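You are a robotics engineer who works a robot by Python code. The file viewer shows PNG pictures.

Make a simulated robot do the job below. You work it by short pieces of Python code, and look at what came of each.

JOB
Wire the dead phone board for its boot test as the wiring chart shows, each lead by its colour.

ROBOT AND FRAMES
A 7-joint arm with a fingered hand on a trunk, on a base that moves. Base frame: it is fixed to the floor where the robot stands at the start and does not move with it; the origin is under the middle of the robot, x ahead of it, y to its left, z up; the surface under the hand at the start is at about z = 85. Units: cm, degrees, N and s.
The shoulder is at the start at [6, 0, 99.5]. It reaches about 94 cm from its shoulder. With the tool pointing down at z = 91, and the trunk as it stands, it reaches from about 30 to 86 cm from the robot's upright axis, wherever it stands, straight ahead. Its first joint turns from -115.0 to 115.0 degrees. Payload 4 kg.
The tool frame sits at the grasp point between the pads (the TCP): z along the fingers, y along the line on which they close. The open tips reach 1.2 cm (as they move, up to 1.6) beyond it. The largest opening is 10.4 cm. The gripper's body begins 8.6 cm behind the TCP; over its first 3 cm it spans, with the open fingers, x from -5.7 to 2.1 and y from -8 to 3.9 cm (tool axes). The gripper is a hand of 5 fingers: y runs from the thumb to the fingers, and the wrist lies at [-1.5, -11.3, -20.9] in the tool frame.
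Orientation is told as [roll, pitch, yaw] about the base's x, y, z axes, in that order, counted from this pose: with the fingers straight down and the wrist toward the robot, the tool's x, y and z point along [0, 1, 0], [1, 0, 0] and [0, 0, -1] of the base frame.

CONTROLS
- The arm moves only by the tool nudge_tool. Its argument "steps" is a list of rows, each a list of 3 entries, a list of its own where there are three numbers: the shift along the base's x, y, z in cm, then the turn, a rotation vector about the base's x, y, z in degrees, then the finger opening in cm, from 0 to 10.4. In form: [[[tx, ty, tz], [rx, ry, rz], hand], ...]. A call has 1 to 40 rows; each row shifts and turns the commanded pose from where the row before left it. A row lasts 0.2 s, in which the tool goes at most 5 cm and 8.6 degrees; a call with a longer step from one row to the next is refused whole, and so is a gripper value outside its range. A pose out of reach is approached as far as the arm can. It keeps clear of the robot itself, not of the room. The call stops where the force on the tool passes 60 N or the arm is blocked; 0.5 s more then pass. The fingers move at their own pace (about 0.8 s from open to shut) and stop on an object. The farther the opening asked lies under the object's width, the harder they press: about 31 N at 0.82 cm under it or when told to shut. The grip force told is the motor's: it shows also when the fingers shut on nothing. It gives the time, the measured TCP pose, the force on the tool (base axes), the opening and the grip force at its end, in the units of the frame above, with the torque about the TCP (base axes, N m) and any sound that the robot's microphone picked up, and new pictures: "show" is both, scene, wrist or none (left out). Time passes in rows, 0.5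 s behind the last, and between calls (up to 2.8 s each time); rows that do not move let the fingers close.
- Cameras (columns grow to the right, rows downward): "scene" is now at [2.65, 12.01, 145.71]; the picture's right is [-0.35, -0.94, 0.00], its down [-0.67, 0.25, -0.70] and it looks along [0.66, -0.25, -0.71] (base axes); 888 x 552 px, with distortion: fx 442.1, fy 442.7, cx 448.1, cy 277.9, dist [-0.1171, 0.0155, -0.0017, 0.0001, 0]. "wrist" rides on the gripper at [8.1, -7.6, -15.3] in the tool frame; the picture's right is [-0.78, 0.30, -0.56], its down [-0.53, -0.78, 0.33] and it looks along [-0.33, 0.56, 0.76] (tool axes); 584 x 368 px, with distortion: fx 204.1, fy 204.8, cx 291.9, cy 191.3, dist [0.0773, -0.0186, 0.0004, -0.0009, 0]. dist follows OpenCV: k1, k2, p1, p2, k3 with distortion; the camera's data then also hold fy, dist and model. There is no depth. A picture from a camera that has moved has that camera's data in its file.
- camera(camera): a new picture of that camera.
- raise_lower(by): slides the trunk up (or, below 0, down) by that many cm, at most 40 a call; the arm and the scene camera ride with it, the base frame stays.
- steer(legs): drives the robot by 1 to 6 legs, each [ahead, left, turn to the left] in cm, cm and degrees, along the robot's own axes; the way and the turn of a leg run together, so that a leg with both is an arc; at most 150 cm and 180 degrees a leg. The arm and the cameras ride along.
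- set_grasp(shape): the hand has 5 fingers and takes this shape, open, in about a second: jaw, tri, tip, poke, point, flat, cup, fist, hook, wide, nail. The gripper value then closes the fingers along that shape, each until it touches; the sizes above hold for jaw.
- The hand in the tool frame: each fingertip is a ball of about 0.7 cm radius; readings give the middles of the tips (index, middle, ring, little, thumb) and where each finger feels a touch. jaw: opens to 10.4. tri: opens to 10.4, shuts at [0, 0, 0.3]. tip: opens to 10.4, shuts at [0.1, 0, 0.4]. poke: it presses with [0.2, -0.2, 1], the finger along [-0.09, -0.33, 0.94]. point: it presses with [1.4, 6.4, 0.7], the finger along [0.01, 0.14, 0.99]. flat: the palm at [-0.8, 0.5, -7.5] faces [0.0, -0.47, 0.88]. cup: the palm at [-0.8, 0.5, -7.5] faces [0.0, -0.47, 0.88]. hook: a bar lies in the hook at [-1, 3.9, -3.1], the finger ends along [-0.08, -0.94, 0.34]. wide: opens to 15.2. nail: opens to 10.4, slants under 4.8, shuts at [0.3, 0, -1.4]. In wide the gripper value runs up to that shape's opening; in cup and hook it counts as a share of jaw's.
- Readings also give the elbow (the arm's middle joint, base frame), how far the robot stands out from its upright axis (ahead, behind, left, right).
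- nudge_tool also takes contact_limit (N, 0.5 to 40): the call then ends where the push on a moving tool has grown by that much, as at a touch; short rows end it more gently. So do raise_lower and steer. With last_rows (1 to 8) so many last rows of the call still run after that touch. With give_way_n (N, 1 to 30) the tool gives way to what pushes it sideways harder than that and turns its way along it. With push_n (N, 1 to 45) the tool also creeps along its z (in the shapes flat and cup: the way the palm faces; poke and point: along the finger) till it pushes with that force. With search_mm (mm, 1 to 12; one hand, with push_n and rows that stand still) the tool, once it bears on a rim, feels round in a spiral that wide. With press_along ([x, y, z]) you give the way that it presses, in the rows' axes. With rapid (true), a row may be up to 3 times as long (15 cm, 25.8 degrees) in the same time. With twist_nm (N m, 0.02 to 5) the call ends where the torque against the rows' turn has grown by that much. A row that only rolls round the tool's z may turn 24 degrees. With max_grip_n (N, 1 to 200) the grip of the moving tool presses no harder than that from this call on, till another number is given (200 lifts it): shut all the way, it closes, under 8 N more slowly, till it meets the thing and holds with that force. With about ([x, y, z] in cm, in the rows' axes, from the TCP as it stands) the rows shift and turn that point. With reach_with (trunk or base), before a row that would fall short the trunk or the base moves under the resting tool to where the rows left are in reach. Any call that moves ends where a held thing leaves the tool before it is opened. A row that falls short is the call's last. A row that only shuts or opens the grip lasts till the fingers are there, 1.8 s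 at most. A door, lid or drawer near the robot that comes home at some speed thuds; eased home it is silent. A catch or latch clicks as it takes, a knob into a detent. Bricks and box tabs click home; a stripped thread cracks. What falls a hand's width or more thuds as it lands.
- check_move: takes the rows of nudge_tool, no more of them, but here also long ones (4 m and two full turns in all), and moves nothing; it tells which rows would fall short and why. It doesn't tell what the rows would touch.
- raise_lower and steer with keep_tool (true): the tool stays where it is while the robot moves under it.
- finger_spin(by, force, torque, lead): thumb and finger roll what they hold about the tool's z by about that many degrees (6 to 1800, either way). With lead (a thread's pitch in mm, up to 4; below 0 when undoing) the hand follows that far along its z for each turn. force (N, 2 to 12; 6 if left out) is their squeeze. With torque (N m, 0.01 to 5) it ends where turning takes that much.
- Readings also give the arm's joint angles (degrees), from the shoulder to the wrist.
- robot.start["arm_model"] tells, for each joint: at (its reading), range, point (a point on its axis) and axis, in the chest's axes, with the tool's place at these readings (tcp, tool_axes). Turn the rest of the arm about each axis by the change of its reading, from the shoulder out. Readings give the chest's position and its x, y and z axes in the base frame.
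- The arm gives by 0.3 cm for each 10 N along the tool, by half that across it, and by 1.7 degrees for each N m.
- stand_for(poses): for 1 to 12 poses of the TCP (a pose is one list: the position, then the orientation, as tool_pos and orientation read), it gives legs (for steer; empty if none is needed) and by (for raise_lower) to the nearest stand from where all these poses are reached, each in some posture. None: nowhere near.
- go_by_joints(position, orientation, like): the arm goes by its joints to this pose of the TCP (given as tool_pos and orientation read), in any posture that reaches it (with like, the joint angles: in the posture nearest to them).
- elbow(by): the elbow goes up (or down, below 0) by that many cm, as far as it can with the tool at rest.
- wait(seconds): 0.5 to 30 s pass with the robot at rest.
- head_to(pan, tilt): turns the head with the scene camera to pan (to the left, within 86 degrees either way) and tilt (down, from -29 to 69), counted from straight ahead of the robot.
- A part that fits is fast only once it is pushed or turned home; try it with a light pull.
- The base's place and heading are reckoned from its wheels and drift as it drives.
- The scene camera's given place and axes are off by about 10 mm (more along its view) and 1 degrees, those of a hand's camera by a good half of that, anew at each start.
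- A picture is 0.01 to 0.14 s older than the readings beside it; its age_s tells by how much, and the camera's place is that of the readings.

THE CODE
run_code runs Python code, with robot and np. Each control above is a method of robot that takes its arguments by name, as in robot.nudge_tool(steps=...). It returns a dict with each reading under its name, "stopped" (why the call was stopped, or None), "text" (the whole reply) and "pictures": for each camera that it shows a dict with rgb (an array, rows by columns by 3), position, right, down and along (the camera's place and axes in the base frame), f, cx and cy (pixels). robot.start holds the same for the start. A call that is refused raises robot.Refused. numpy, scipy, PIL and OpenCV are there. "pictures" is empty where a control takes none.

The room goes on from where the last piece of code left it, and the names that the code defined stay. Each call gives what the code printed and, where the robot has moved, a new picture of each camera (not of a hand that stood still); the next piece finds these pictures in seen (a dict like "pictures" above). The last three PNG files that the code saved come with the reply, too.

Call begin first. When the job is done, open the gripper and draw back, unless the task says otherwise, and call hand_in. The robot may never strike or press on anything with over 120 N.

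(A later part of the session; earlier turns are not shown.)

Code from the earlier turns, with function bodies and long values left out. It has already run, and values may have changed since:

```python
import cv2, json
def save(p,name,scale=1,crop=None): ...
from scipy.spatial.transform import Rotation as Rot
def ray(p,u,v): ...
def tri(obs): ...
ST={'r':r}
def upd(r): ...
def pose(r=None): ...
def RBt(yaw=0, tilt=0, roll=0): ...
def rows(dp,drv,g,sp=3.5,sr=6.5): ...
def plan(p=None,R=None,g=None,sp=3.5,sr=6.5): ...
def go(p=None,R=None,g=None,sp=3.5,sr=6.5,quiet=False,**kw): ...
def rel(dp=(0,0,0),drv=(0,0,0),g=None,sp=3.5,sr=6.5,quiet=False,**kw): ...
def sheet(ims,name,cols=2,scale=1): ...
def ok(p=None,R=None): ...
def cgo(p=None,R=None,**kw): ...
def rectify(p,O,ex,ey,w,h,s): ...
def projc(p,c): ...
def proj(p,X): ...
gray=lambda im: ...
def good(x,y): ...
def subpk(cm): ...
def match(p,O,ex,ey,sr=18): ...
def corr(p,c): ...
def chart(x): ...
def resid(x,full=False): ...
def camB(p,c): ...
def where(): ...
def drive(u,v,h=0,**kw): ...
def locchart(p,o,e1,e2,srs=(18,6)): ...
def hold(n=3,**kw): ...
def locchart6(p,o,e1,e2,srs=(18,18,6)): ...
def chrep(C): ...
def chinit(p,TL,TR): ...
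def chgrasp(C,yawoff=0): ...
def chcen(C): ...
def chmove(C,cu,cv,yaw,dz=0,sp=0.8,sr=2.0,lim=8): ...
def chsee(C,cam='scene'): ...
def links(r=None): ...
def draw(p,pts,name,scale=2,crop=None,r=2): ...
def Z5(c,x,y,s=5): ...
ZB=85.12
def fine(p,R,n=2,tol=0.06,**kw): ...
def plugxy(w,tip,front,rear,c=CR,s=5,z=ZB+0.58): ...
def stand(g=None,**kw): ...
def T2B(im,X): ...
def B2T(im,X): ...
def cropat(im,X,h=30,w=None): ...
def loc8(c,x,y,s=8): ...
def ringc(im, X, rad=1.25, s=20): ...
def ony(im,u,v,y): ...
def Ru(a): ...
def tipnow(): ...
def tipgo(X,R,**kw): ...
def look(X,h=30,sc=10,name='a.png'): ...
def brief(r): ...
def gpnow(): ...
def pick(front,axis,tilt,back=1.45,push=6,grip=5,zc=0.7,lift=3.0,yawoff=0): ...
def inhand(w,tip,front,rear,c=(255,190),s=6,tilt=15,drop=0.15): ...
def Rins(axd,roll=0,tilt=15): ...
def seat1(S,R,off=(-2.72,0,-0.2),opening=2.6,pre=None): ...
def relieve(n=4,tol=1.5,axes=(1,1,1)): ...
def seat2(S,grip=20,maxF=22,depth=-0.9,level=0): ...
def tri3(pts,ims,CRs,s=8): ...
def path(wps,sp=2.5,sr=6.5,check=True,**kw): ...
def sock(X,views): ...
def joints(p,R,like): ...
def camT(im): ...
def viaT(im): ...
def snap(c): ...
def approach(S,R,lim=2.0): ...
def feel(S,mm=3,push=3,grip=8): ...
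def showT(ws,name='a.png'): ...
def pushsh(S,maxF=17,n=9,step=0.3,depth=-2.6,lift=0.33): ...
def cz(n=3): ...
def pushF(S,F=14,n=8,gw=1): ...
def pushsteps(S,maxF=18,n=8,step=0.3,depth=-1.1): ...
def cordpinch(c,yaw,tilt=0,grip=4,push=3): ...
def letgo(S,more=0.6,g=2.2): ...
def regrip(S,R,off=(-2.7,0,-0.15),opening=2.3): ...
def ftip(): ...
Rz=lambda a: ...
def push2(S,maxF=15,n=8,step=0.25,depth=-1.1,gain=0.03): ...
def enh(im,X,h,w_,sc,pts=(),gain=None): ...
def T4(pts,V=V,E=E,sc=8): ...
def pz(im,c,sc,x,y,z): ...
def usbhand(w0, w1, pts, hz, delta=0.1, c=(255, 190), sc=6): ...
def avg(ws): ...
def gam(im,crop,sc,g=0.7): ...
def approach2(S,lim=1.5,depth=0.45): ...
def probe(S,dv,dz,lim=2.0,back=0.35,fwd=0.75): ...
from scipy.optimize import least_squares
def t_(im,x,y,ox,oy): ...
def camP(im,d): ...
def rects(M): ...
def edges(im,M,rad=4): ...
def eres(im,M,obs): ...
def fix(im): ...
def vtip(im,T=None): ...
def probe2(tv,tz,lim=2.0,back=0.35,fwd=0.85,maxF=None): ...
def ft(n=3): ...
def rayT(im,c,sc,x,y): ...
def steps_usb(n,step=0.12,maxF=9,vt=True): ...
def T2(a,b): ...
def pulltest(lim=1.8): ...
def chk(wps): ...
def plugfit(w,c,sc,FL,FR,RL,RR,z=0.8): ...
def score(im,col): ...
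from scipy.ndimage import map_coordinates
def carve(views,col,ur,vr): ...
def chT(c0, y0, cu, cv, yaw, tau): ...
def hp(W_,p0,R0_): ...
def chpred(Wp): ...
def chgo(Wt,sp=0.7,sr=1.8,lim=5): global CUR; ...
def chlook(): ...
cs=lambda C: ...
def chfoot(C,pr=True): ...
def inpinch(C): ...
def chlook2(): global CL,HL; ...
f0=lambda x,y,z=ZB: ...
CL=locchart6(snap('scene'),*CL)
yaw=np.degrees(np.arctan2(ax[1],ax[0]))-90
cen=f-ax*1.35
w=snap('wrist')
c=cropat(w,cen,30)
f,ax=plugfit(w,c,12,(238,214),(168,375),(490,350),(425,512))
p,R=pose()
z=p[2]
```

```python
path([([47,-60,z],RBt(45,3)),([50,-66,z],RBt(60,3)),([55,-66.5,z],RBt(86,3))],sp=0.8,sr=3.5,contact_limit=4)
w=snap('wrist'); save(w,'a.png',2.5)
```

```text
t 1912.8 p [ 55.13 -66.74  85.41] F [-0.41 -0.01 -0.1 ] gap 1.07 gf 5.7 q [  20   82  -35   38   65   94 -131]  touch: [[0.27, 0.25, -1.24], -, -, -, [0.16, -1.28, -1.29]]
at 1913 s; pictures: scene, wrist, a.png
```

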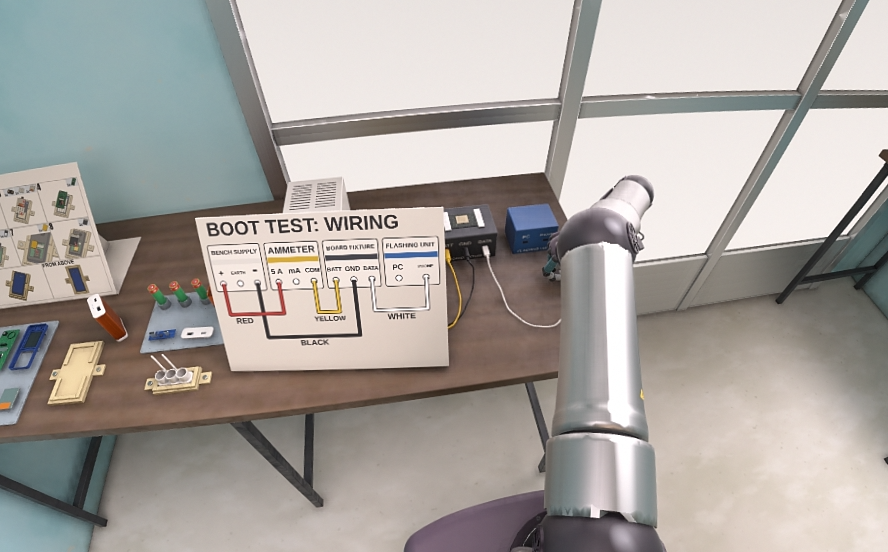

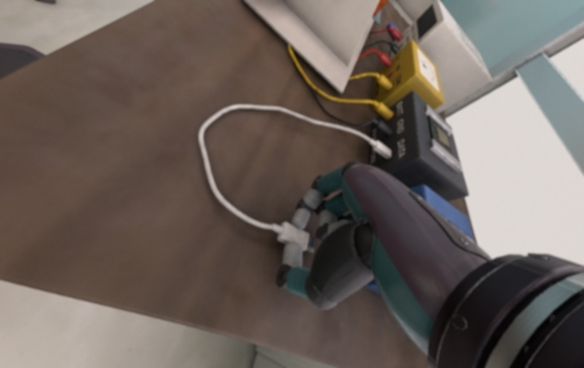

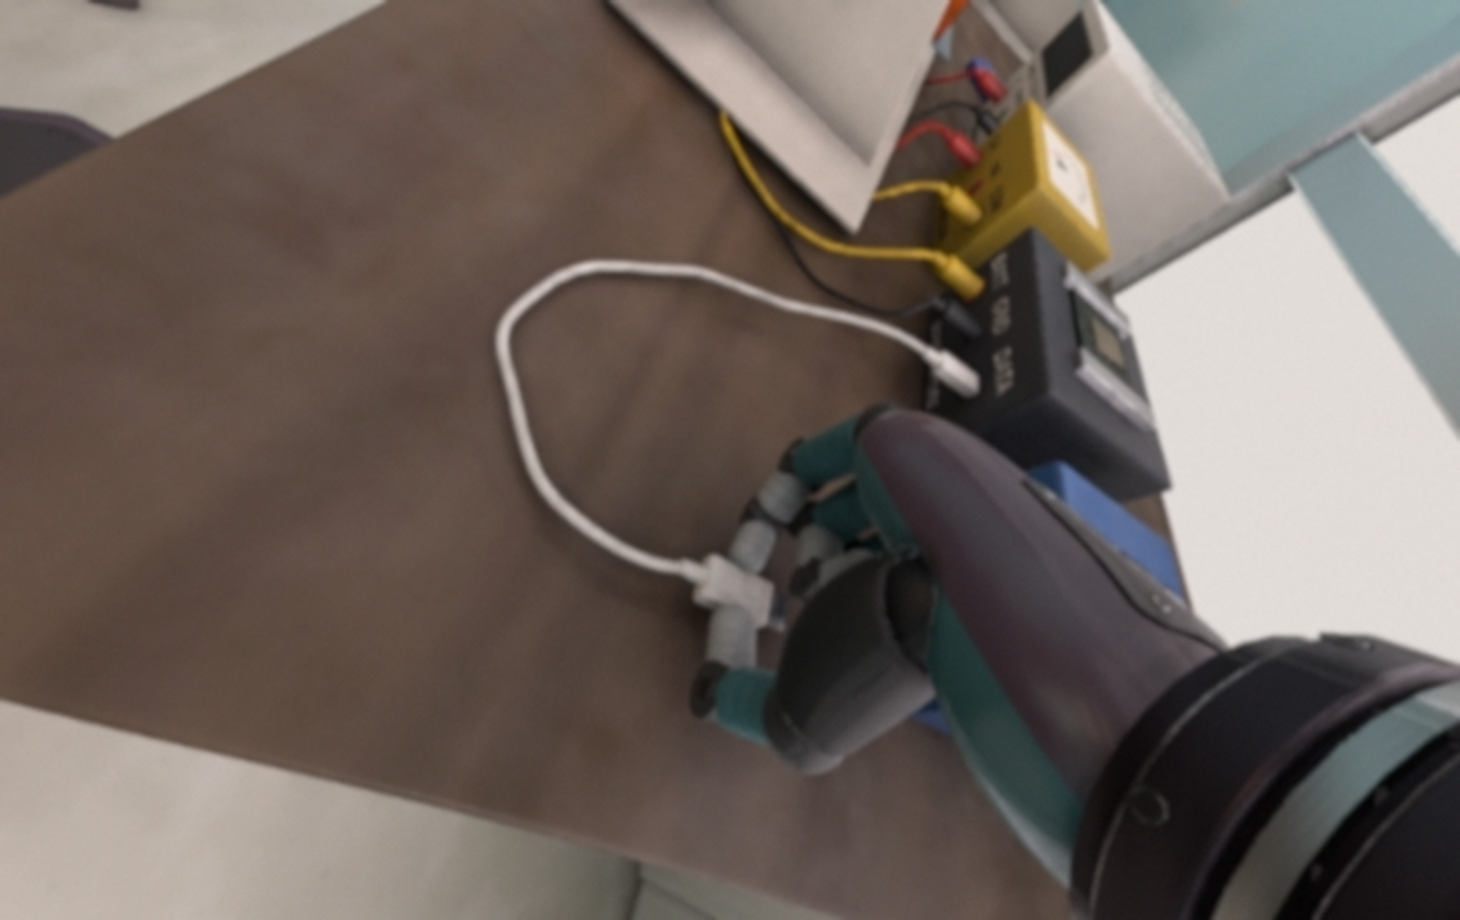

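```python
r=rel([0,0,-1.05],sp=0.2,contact_limit=2.5)
rel(g=1.5,quiet=True); rel(g=2.1,quiet=True); rel(g=2.9,quiet=True)
w1=snap('wrist')
r=rel([0,0,2],sp=0.7,contact_limit=3); r=rel([0,0,4],sp=1.5)
w=snap('wrist'); sheet([gam(w1,(200,150,380,300),4,1),gam(w,(200,150,380,300),4,1)],'a.png')
```

```text
t 1914.4 p [ 55.28 -66.72  84.4 ] F [-0.08  0.29 -0.6 ] gap 1.06 gf 6.2 q [  20   83  -35   37   65   93 -131]  touch: [[0.29, 0.29, -1.17], -, -, -, [0.27, -1.33, -1.4]]
t 1918.1 p [ 55.03 -66.63  86.33] F [-0.25 -1.   -0.6 ] gap 2.83 gf 0.1 q [  20   81  -35   38   64   94 -131] 
t 1919.2 p [ 55.2  -66.48  90.14] F [ 0.01 -0.82 -0.2 ] gap 2.83 gf 0.0 q [  19   77  -36   40   64   96 -130]
at 1919 s; pictures: scene, wrist, a.png
```

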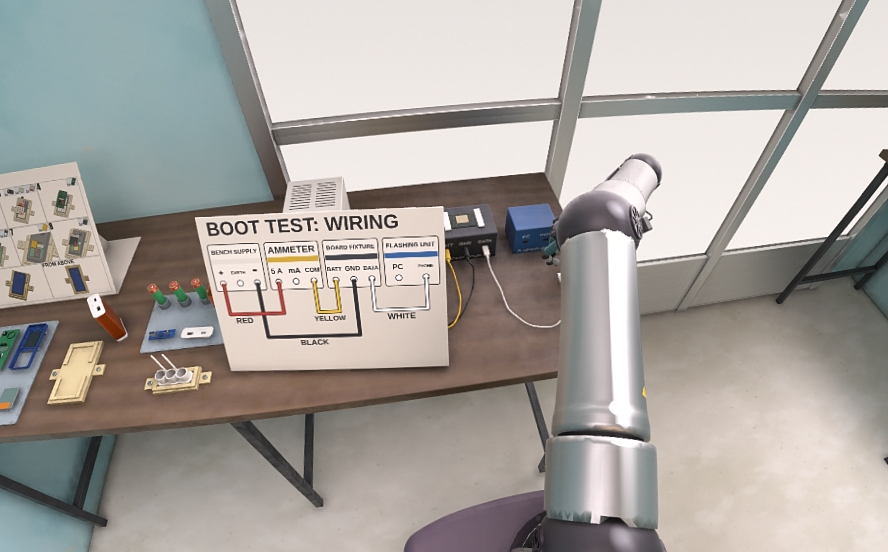

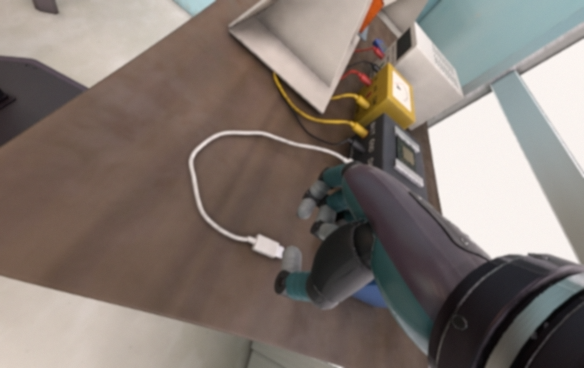

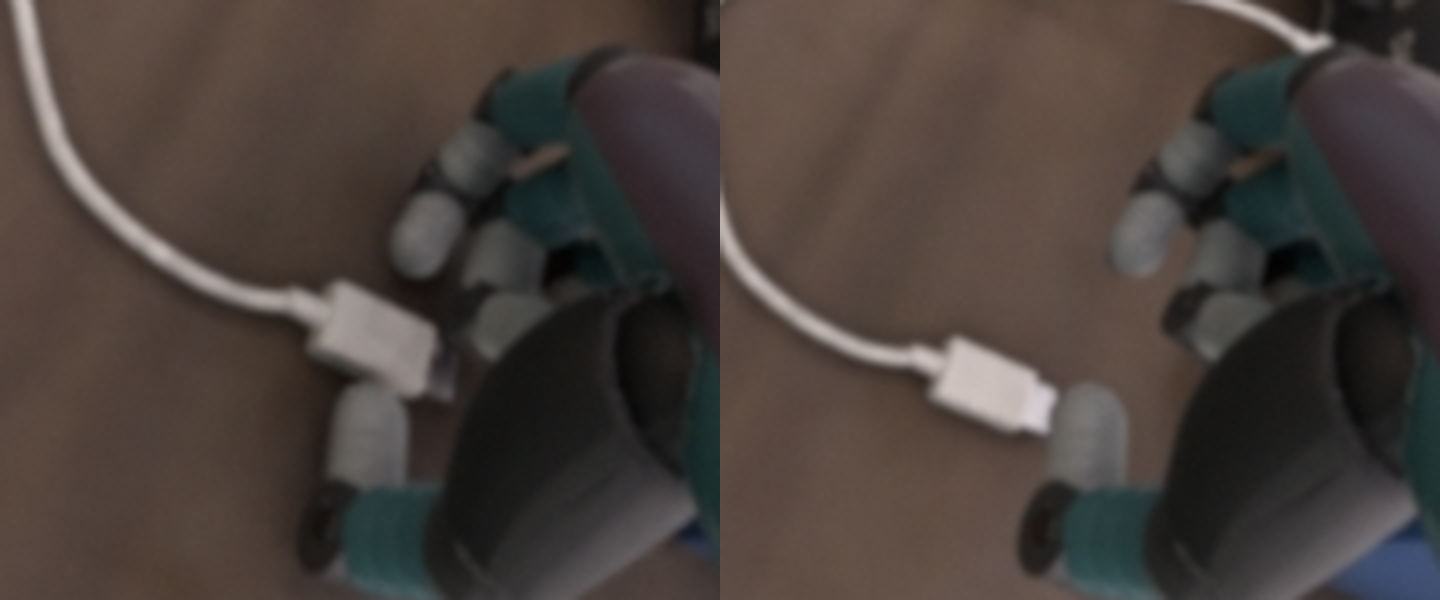

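```python
path([([52,-64,96],RBt(60,3)),([46,-62,98],RBt(0,3))],sp=2.5)
drive(5,-56,keep_tool=True)
upd(robot.head_to(pan=-5,tilt=52))
s=snap('scene')
try: CL=locchart6(s,*CL); d=chfoot(CL)
except Exception as e: print(e)
def chclear():
    o,e1,e2=CL; P=np.array([o+a*e1+b*e2 for a in np.linspace(0,42,22) for b in np.linspace(0,29.7,16)])
    L=links(); p,R=pose(); segs=dict(upper=(L[1],L[3]),fore=(L[3],L[5]),wrist=(L[5],L[6]),hand=(L[6],p),cam=(p+R@np.array([8.1,-7.6,-15.3]),)*2)
    out={}
    for k,(a,b) in segs.items():
        ab=b-a; t=np.clip((P-a)@ab/max(ab@ab,1e-9),0,1); out[k]=round(float(np.linalg.norm(P-a-t[:,None]*ab,axis=1).min()),1)
    print('axis to chart',out,'elbow',L[3]); return out
chclear(); brief(ST['r']); save(s,'a.png',1.6)
```

```text
t 1922.6 p [ 46.02 -62.16  98.11] F [ 0.63 -0.04  1.4 ] gap 2.83 gf 0.0 q [ -9  40 -49 111  92  45 -98] 
base (array([  4.45, -55.61]), -0.09999999999999964) None
n 167 rms 0.19468609149385296
FL [44.65  2.86 85.38]  FR [ 38.23 -38.64  85.91]  RL [63.42 -0.03 85.91]  RR [ 57.   -41.53  86.45]  com [ 49.34 -19.    93.77]  cen [ 50.73 -19.32  85.91]  up [-0.03  0.02  1.  ]  yaw -8.8
clear at {(33.5, -75): np.float64(1.3), (40, -75): np.float64(1.5), (34, -55): np.float64(1.0), (41, -45): np.float64(1.0), (46, -53): np.float64(1.2), (47.4, -39): np.float64(1.0), (54, -49): np.float64(1.4), (56.5, -50.6): np.float64(1.5)}
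axis to chart {'upper': 41.1, 'fore': 30.6, 'wrist': 27.1, 'hand': 22.5, 'cam': 19.5} elbow [ 21.23 -50.05 148.04]
t 1927.5 p [ 45.89 -62.04  98.25] F [-0.05  0.19  0.  ] gap 2.83 gf 0.1 q [ -27   20  -52  137  104   30 -113]
at 1927 s; pictures: scene, wrist, a.png
```

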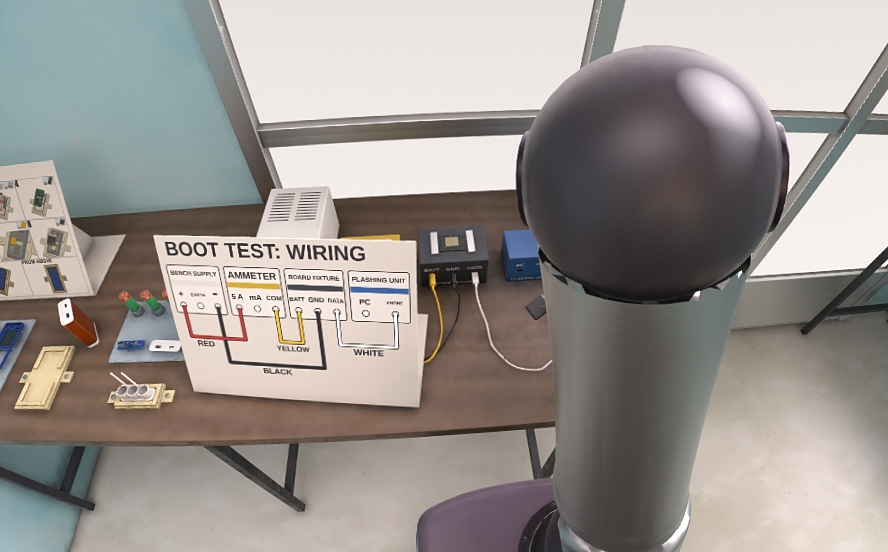

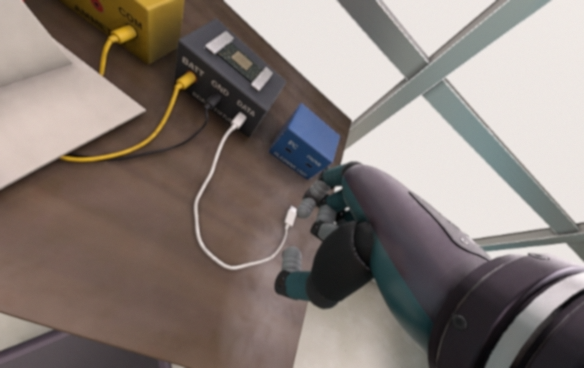

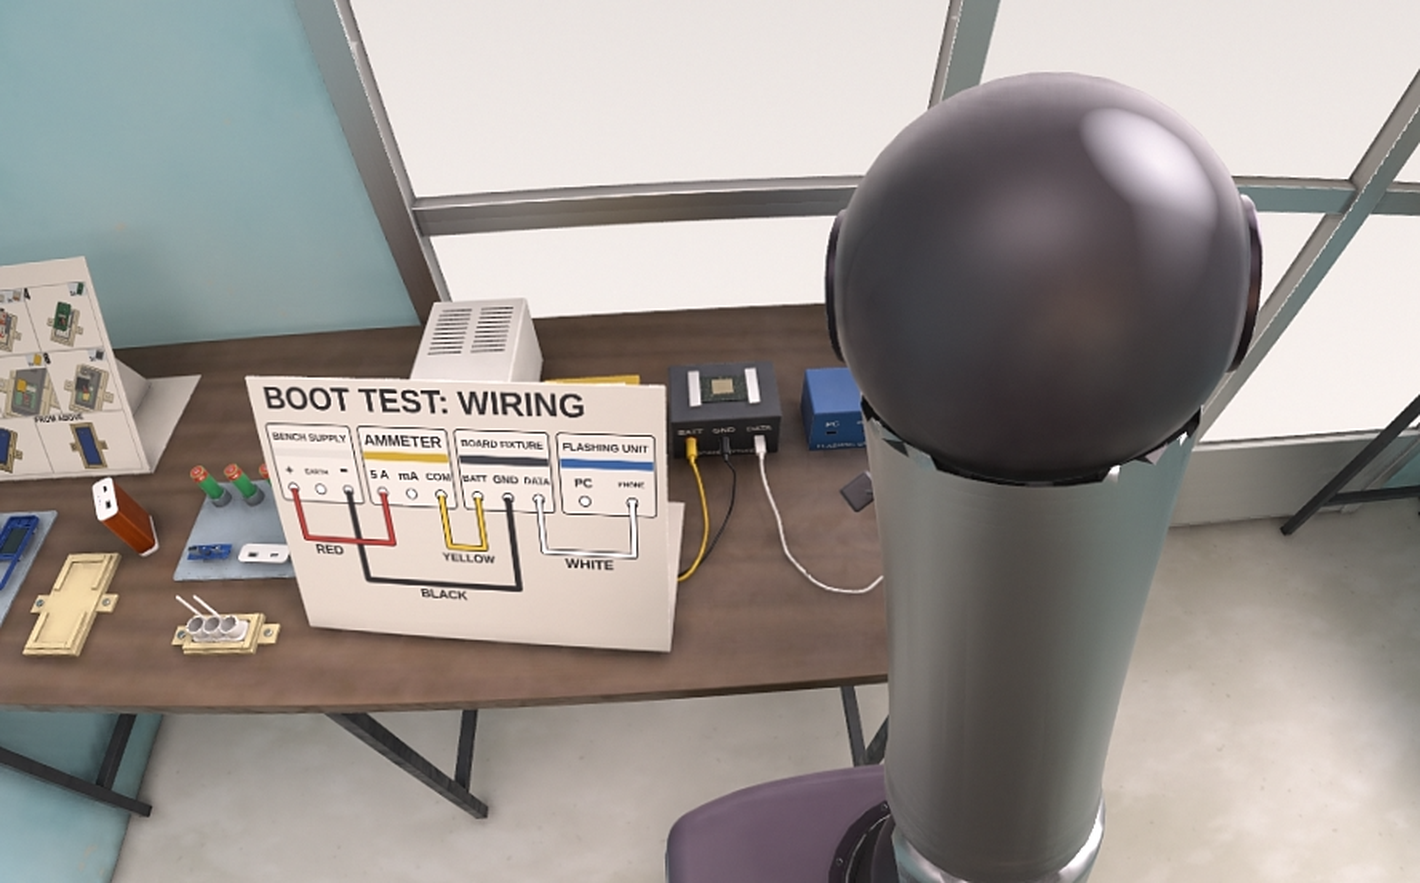

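```python
V=[]
for p_,R_ in [([56,-70,90],RBt(-10,3)),([59,-71,90],RBt(-10,3,-28)),([55,-78,89],RBt(-35,3)),([50,-68,89],RBt(-50,3)),([51,-67,89],RBt(-85,3))]:
    cgo(p_,R_,sp=2.5,sr=5,quiet=True); hold(2); chclear()
    V.append(avg([snap('wrist') for i in range(4)]))
SP=np.array([65.0,-66.5,88.8])
E=[enh(im,SP+[0,2,0],30,36,7,gain=2.5) for im in V]
sheet([e[0] for e in E],'a.png',3)
```

```text
t 1930.3 p [ 56.06 -70.21  89.67] F [-0.11  0.41 -0.39] gap 2.84 gf 0.1 q [ -12   49  -43  116  118   38 -109] 
axis to chart {'upper': 31.1, 'fore': 26.0, 'wrist': 31.0, 'hand': 31.2, 'cam': 21.6} elbow [ 36.83 -50.31 137.99]
t 1933.1 p [ 58.89 -71.08  90.1 ] F [-0.15 -0.13  0.07] gap 2.84 gf 0.1 q [ -11   63  -42  122  161   70 -138] 
axis to chart {'upper': 23.5, 'fore': 21.8, 'wrist': 31.3, 'hand': 31.4, 'cam': 21.8} elbow [ 41.32 -49.62 131.27]
t 1935.7 p [ 55.06 -77.87  89.15] F [-0.12 -0.05  0.13] gap 2.84 gf 0.1 q [  -2   48  -36  114  130   22 -106] 
axis to chart {'upper': 33.1, 'fore': 28.8, 'wrist': 33.7, 'hand': 35.6, 'cam': 27.7} elbow [ 36.74 -54.78 138.69]
t 1937.7 p [ 50.   -67.62  88.91] F [ 0.27  0.12 -0.05] gap 2.84 gf 0.3 q [-34  50 -49 128 148  14 -90] 
axis to chart {'upper': 31.1, 'fore': 20.5, 'wrist': 22.5, 'hand': 24.2, 'cam': 17.2} elbow [ 33.23 -40.51 137.47]
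t 1940.8 p [ 50.97 -67.3   89.01] F [0.13 0.01 0.02] gap 2.84 gf 0.1 q [-27  46 -33 116 142 -23 -56] 
axis to chart {'upper': 32.6, 'fore': 15.7, 'wrist': 16.3, 'hand': 20.5, 'cam': 20.5} elbow [ 33.27 -44.22 139.39]
at 1941 s; pictures: scene, wrist, a.png
```

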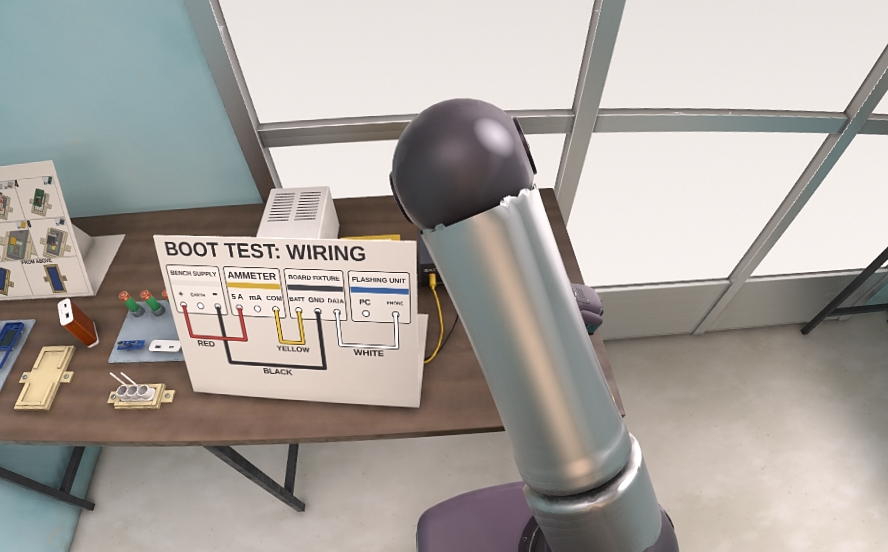

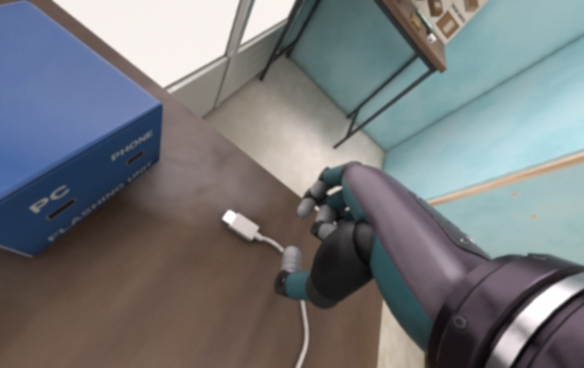

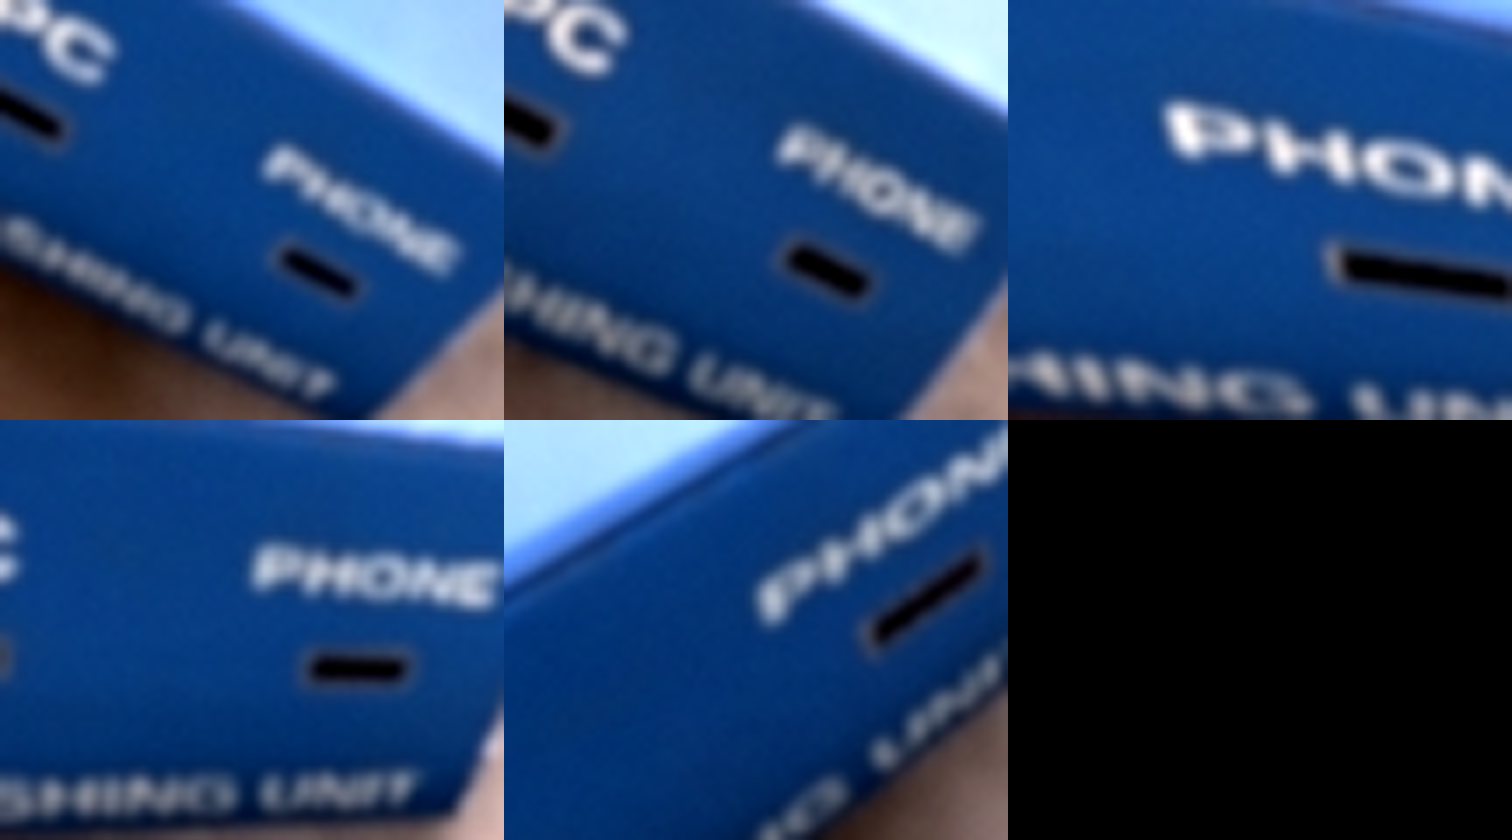

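```python
SP,e=T4([(317,273),(323,271),(420,274),(357,248),(422,180)],V,E,7); print(SP,e)
def darkc(im,X):
    # centroid of the dark slot, sampled on the face plane
    a=np.asarray(im['rgb'],float)[...,2]
    dv,dz=np.meshgrid(np.arange(-1.2,1.21,0.02),np.arange(-0.6,0.61,0.02)); P=np.stack([0*dv,dv,dz],-1).reshape(-1,3)+X
    q=proj(im,P); val=map_coordinates(a,[q[:,1],q[:,0]],order=3); bg=np.percentile(val,70); lo=np.percentile(val,2)
    wt=np.clip((bg-val)/(bg-lo)-0.4,0,None); Xc=(P*wt[:,None]).sum(0)/wt.sum()
    return Xc,val.reshape(dv.shape)
def slot(X,views):
    for it in range(3):
        obs=[(im,*proj(im,darkc(im,X)[0])[0]) for im in views]; X,e=tri(obs)
    print(X,e,[np.round(darkc(im,X)[0]-X,2)[1:].tolist() for im in views]); return X
SP=slot(SP,V); SPC=slot(SP+[0.1,5,0],V)
print('face dir',np.degrees(np.arctan2(SPC[0]-SP[0],SPC[1]-SP[1])))
ims=[]
for im in V:
    v=darkc(im,SP)[1][::-1,::-1]; v=np.clip((v-v.min())/(v.max()-v.min())*255,0,255).astype(np.uint8); ims.append(np.dstack([cv2.resize(v,None,fx=4,fy=4)]*3))
sheet(ims,'a.png',3)
w=V[-1]; c=cropat(w,[55.8,-66.5,ZB+.7],30); save(gam(w,c,12,1.0),'b.png'); print(c)
```

```text
[ 64.5  -65.63  88.8 ] [0.3, 0.2, 0.9, 0.9, 1.4]
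[ 64.49 -65.64  88.8 ] [0.4, 0.2, 0.7, 1.0, 1.2] [[-0.01, 0.05], [-0.01, 0.02], [-0.04, 0.05], [0.09, -0.02], [-0.08, -0.19]]
[ 64.1  -60.7   89.44] [2.3, 3.4, 13.9, 1.1, 3.9] [[-0.2, 0.03], [-0.18, -0.28], [0.45, 0.03], [0.07, -0.01], [-0.05, 0.48]]
face dir -4.539734526898564
(202, 192, 262, 252)
at 1941 s; pictures: a.png, b.png
```

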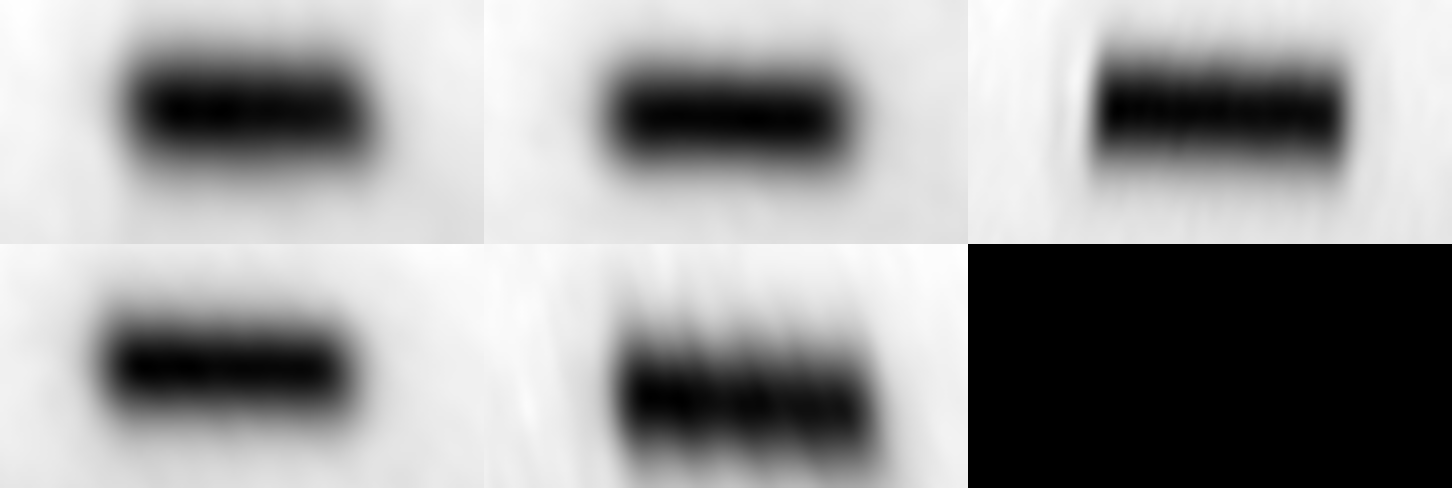

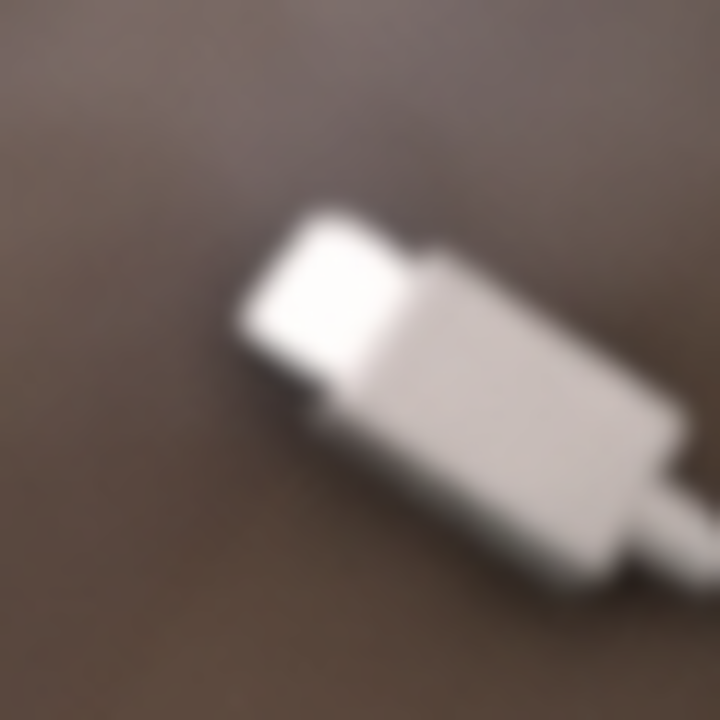

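```python
def onu(im,x,y,u):
    o,d=ray(im,x,y); return o+d*(u-o[0])/d[0]
X=onu(V[-1],61,209,64.55); print(X)
SPC=slot(X,[V[0],V[1],V[3],V[4]])
print('face dir',np.degrees(np.arctan2(SPC[0]-SP[0],SPC[1]-SP[1])))
f,ax=plugfit(w,c,12,(440,248),(322,400),(692,415),(597,590))
t1,t2=pz(w,c,12,330,205,ZB+.62),pz(w,c,12,238,322,ZB+.62); print(t1,t2,((t1+t2)/2-f)@ax,np.linalg.norm(t1-t2))
sheet([gam(im,cropat(im,[66,-63.3,90.5],70,80),3,0.8) for im in (V[0],V[1],V[3])],'a.png',3); print([cropat(im,[66,-63.3,90.5],70,80) for im in (V[0],V[1],V[3])])
```

```text
[ 64.55 -60.82  88.77]
[ 64.57 -60.85  88.84] [0.6, 0.4, 1.2, 1.0] [[-0.04, 0.06], [-0.03, 0.0], [0.08, -0.0], [-0.02, -0.12]]
face dir 0.9987676053815289
front [ 55.97 -66.9   85.92] rear [ 53.3  -66.85  85.92] len 2.661616986862702 w 1.6197803498512007 1.725405686404058 heading -1.0481229044866232
[ 56.84 -67.57  85.74] [ 56.9  -66.33  85.74] 0.900923694014853 1.2444514995651632
[(171, 50, 331, 190), (144, 86, 304, 226), (96, 5, 256, 145)]
at 1941 s; pictures: a.png
```

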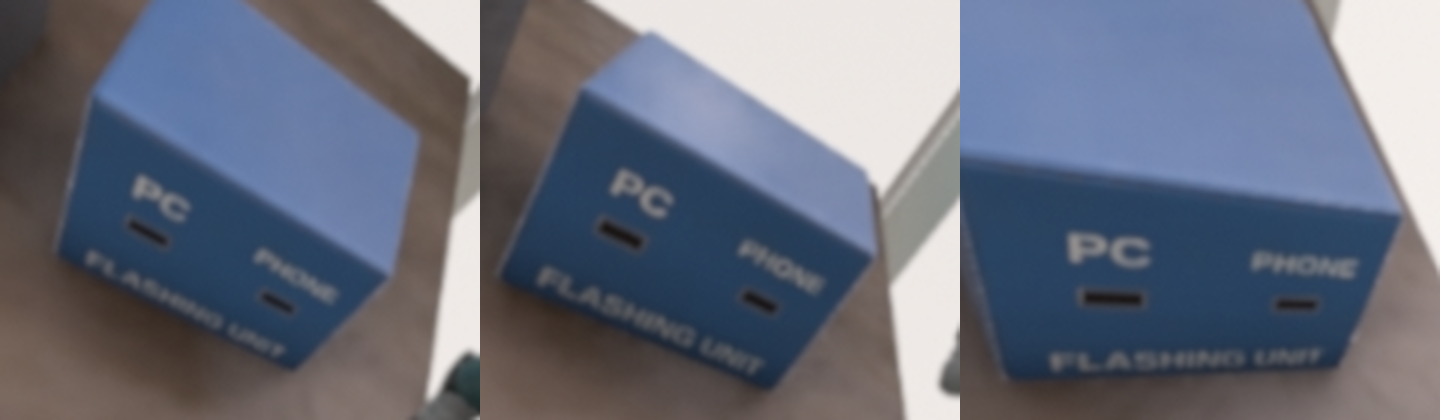

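```python
W=pick(f,ax,tilt=3,back=1.6,push=4,grip=6,lift=1.0); chclear()
```

```text
t 1944.0 p [ 53.98 -66.83  84.39] F [-0.03 -1.04  1.3 ] gap 2.85 gf 0.0 q [-19  54 -24 106 140 -30 -47]  touch: [[0.62, 1.89, -0.56], -, -, -, -]
t 1946.2 p [ 53.92 -66.92  84.31] F [0.36 0.28 3.39] gap 2.85 gf 0.2 q [-19  54 -24 106 140 -30 -47]  touch: [[0.62, 1.74, -0.69], -, -, -, [-0.17, -2.37, -0.73]]
pinch pt err [-0.23  0.03 -0.03]
t 1948.1 p [ 53.88 -66.88  84.29] F [-0.2  -0.65  3.57] gap 1.19 gf 6.3 q [-20  54 -24 106 140 -30 -47]  touch: [[0.2, 0.93, -1.03], -, -, -, [0.25, -0.97, -1.25]]
t 1949.0 p [ 54.   -66.89  85.07] F [ 0.55  0.25 -0.1 ] gap 1.15 gf 5.4 q [-19  52 -23 107 140 -30 -48]  touch: [[0.25, 0.72, -1.12], -, -, -, [0.06, -0.89, -1.19]]
[0.36, 1.21, -1.29] [0.29, -1.41, -1.45]
axis to chart {'upper': 28.8, 'fore': 13.4, 'wrist': 15.5, 'hand': 20.5, 'cam': 23.6} elbow [ 37.06 -46.39 136.34]
at 1949 s; pictures: scene, wrist, a.png
```

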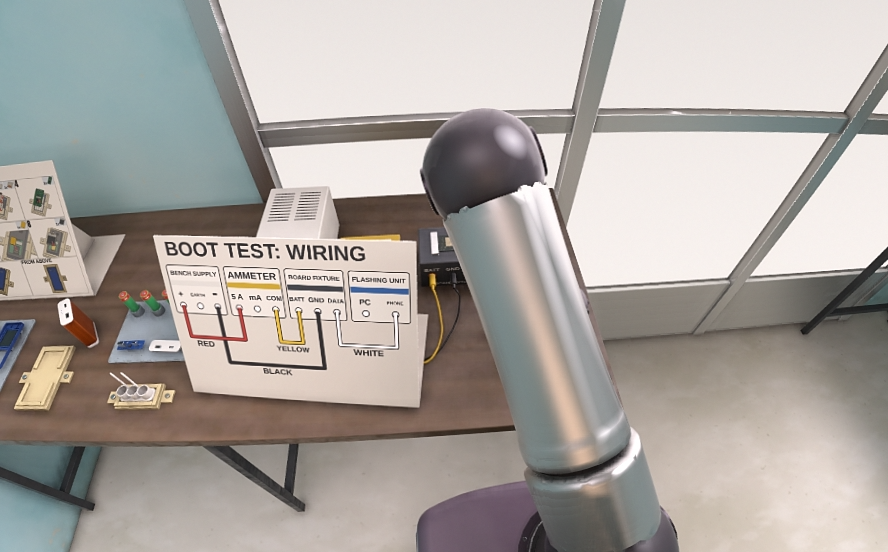

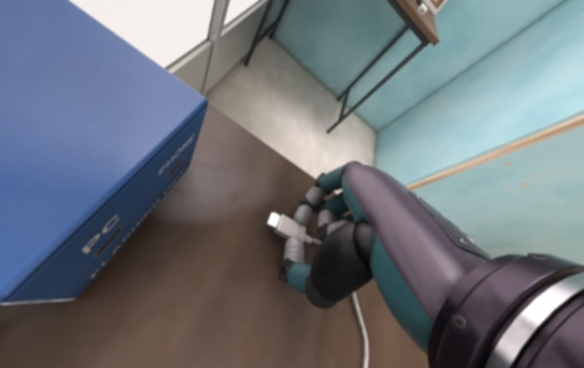

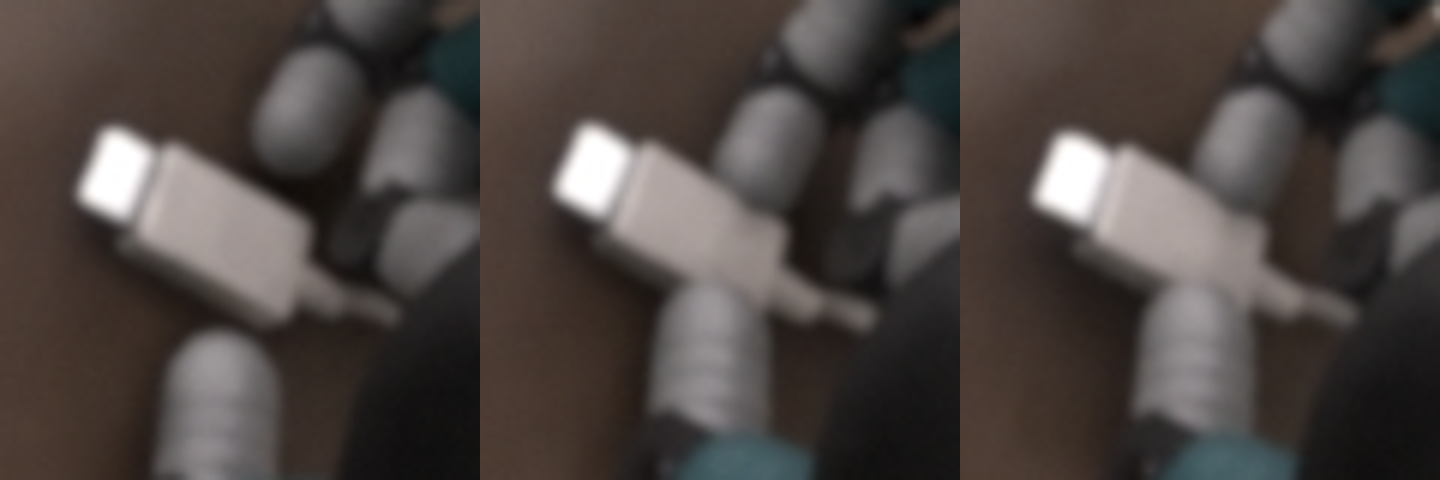

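```python
p,R=pose()
go([56.5,-66.0,87.6],RBt(-91,3),sp=0.6,contact_limit=3)
go([58.5,-65.7,87.6],RBt(-91,3),sp=0.6,contact_limit=3); hold(3); chclear()
w=avg([snap('wrist') for i in range(5)]); cc=(258,202,318,256)
sheet([gam(W[1],cc,12,1.0),gam(w,cc,12,1.0)],'a.png'); cz()
```

```text
t 1950.9 p [ 56.57 -65.86  87.63] F [ 0.27 -0.24 -0.2 ] gap 1.15 gf 5.6 q [-17  50 -20 103 141 -36 -52]  touch: [[0.21, 0.66, -1.16], -, -, -, [0.1, -0.89, -1.17]]
t 1952.3 p [ 58.37 -65.79  87.55] F [-0.68  0.23 -0.4 ] gap 1.15 gf 6.3 q [-16  51 -19  99 142 -39 -54]  touch: [[0.08, 0.73, -1.04], -, -, -, [0.13, -0.89, -1.29]]
t 1953.0 p [ 58.37 -65.78  87.55] F [ 0.22 -0.09 -0.34] gap 1.14 gf 5.6 q [-16  51 -19  99 142 -39 -54]  touch: [[0.13, 0.69, -1.11], -, -, -, [0.2, -0.86, -1.35]]
axis to chart {'upper': 29.8, 'fore': 12.8, 'wrist': 15.1, 'hand': 20.3, 'cam': 24.2} elbow [ 37.02 -48.23 137.1 ]
touch [[0.09333333333333334, 0.6999999999999998, -1.07], [0.15000000000000002, -0.9633333333333334, -1.32]] tips [[0.37, 1.22, -1.38], [0.27, -1.57, -1.52]] gap 1.14 gf 6.6
at 1954 s; pictures: scene, wrist, a.png
```

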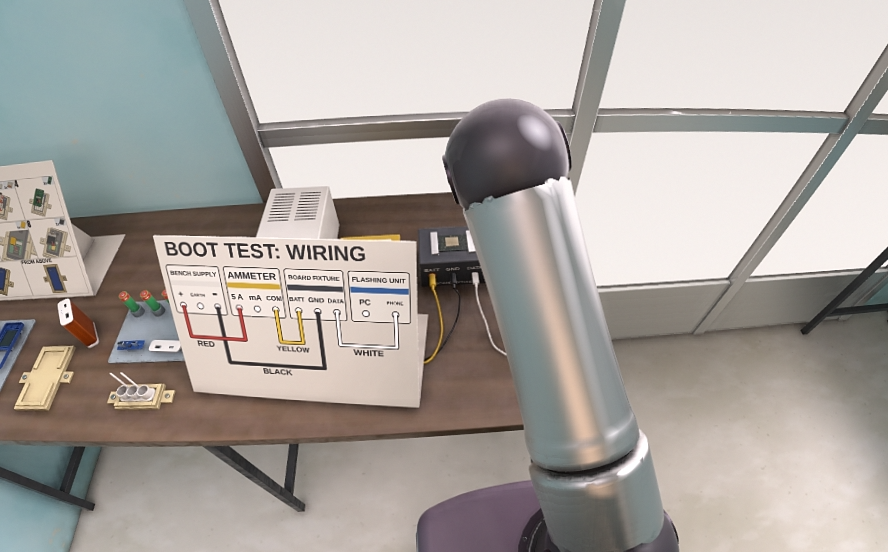

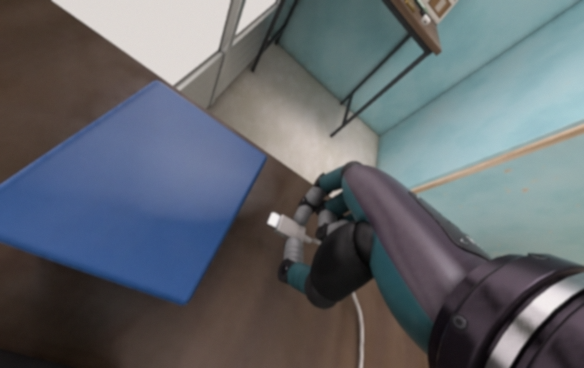

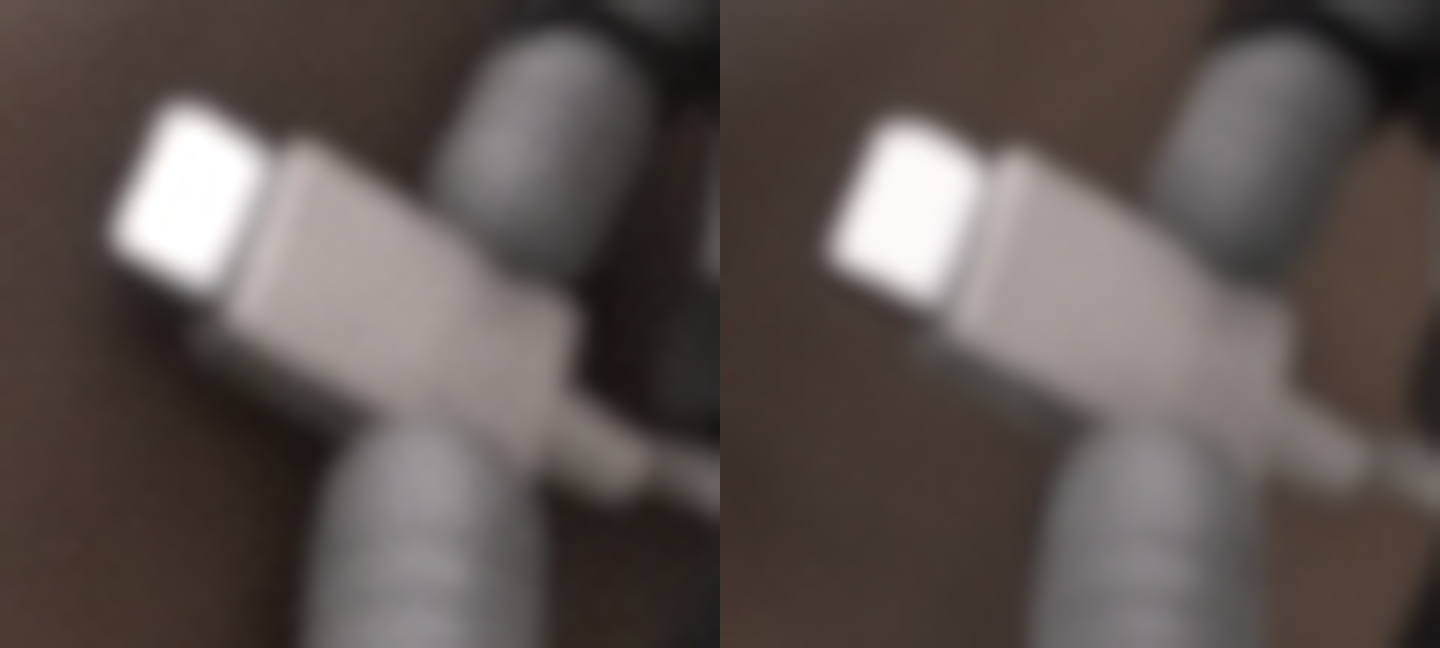

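```python
pts0=[(178,95),(103,238),(302,137),(228,328),(585,305),(635,478)]; hz=[.62,.62,.8,.8,.8,.45]
P3,nn=usbhand(W[1],W[1],pts0,hz,delta=0.0,c=cc,sc=12); P3=np.array(P3); print(P3,nn)
tip0=(P3[0]+P3[1])/2-nn*0.22; fr0=(P3[2]+P3[3])/2-nn*0.4
ax0=P3[2]-P3[4]; ax0/=np.linalg.norm(ax0); ax1=tip0-(P3[5]-nn*.05); ax1/=np.linalg.norm(ax1); print('tip0',tip0,'fr0',fr0,ax0,ax1)
AX0=(ax0+ax1)/2; AX0-=nn*(AX0@nn); AX0/=np.linalg.norm(AX0)
from scipy.ndimage import shift as ndshift
def plugtrack(w1,x0=None,show=False):
    # photometric-free: track small patches from the on-bench picture into w1, then fit a rigid pose in the tool frame
    a=cv2.cvtColor(gam(W[1],cc,12,1.0),cv2.COLOR_RGB2GRAY).astype(np.float32); b=cv2.cvtColor(gam(w1,cc,12,1.0),cv2.COLOR_RGB2GRAY).astype(np.float32)
    obs=[]
    for (x,y) in pts0:
        h=42; T_=a[y-h:y+h,x-h:x+h]; sr=40; y0_,x0_=max(y-h-sr,0),max(x-h-sr,0); Sx=b[y0_:y+h+sr,x0_:x+h+sr]
        m=cv2.matchTemplate(Sx,T_,cv2.TM_CCOEFF_NORMED); j,i=np.unravel_index(m.argmax(),m.shape); obs.append((x0_+i+h,y0_+j+h,m.max()))
    obs=np.array(obs); wt=camT(w1); pc=np.array([0.15,-0.1,-1.15])
    def mk(y): R=Rot.from_rotvec(np.radians(y[3:])).as_matrix(); return R,pc+y[:3]-R@pc
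    def px(P): q=proj(wt,P); return (q+.5-np.array(cc[:2]))*12-.5
    def fn(y):
        R,t=mk(y); return np.r_[((px(P3@R.T+t)-obs[:,:2])/3*(obs[:,2:]>0.7)).ravel(),y[0]/0.15,y[1]/0.12,y[2]/0.2,y[3]/3,y[4]/10,y[5]/8]
    s_=least_squares(fn,np.zeros(6),loss='soft_l1'); R,t=mk(s_.x)
    print('shift',np.round(obs[:,:2]-np.array(pts0)).tolist(),np.round(obs[:,2],2),'pose',s_.x,'rms',np.std(s_.fun[:12])*3)
    return R@tip0+t,R@AX0,R@nn
TIP,AXD,UPD=plugtrack(w); print(TIP,AXD,UPD); p,R=pose(); print('tip-SP',tipnow()-SP,'axis',R@AXD,'up',R@UPD)
```

```text
[[ 3.17  0.62 -1.28]
 [ 3.28 -0.63 -1.28]
 [ 2.25  0.74 -1.51]
 [ 2.27 -0.84 -1.52]
 [-0.38  0.74 -1.65]
 [-1.41 -0.12 -1.36]] [ 0.05  0.01 -1.  ]
tip0 [ 3.22 -0.01 -1.06] fr0 [ 2.24 -0.05 -1.11] [ 1.   -0.    0.05] [1.   0.02 0.05]
shift [[-2.0, 16.0], [-3.0, 15.0], [-7.0, 9.0], [3.0, 12.0], [-7.0, 20.0], [-2.0, -3.0]] [1.   1.   1.   0.99 0.97 0.99] pose [-0.05  0.    0.1   1.28  0.36 -1.35] rms 5.2247443753953124
[ 3.16 -0.08 -0.98] [ 1.   -0.01  0.05] [ 0.05  0.03 -1.  ]
tip-SP [-3.   -0.12 -0.12] axis [ 1. -0.  0.] up [-0.   -0.03  1.  ]
at 1954 s; pictures: none, as the robot has not moved
```

```python
TIP=np.array([3.18,-0.11,-1.04]); AXD=np.array([1,-0.02,0.04]); AXD/=np.linalg.norm(AXD)
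S=np.array([64.5,-65.64,88.77])
Ri=Rz(-1)@Rins(AXD,roll=0,tilt=3)
tipgo(S+[-1.7,0,0],Ri,sp=0.4,contact_limit=3)
fine(S+[-1.7,0,0]-Ri@TIP,Ri); w=avg([snap('wrist') for i in range(3)]); print(plugtrack(w)); print(tipnow()-S)
w0=w
w2=approach2(S,lim=1.6,depth=0.45); chclear()
sheet([draw(w0,[S],None,6,(235,180,335,270)),draw(w2,[S],None,6,(235,180,335,270))],'a.png')
```

```text
t 1955.2 p [ 59.9  -65.67  87.68] F [0.17 0.15 1.3 ] gap 1.14 gf 6.4 q [-13  52 -16  95 142 -42 -54]  touch: [[0.09, 0.68, -1.11], -, -, -, [0.1, -0.95, -1.27]]
t 1956.3 p [ 59.51 -65.59  87.61] F [ 0.27 -0.24  0.  ] gap 1.14 gf 6.2 q [-14  52 -16  95 142 -42 -53]  touch: [[0.1, 0.71, -1.21], -, -, -, [0.21, -0.94, -1.25]]
shift [[-3.0, 16.0], [-1.0, 15.0], [-6.0, 9.0], [4.0, 12.0], [-7.0, 17.0], [-2.0, -1.0]] [1.   1.   1.   1.   0.97 0.99] pose [-0.05 -0.01  0.09  1.7   0.55 -1.27] rms 4.0285598819235355
(array([ 3.17, -0.09, -1.  ]), array([ 1.  , -0.01,  0.04]), array([ 0.04,  0.03, -1.  ]))
[-1.85  0.03  0.02]
pre [-0.5   0.07  0.04]
t 1961.1 p [ 61.65 -65.58  87.61] F [-1.96 -0.01  0.4 ] gap 1.14 gf 5.9 q [-12  54 -14  90 142 -45 -55] stopped in row 12: the force on the tool changed by as much as was asked touch: [[0.12, 0.72, -1.13], -, -, -, [0.16, -0.87, -1.42]]
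tip [0.29 0.04 0.02]
axis to chart {'upper': 28.5, 'fore': 12.9, 'wrist': 16.0, 'hand': 21.3, 'cam': 26.4} elbow [ 38.4  -49.63 135.8 ]
at 1961 s; pictures: scene, wrist, a.png
```

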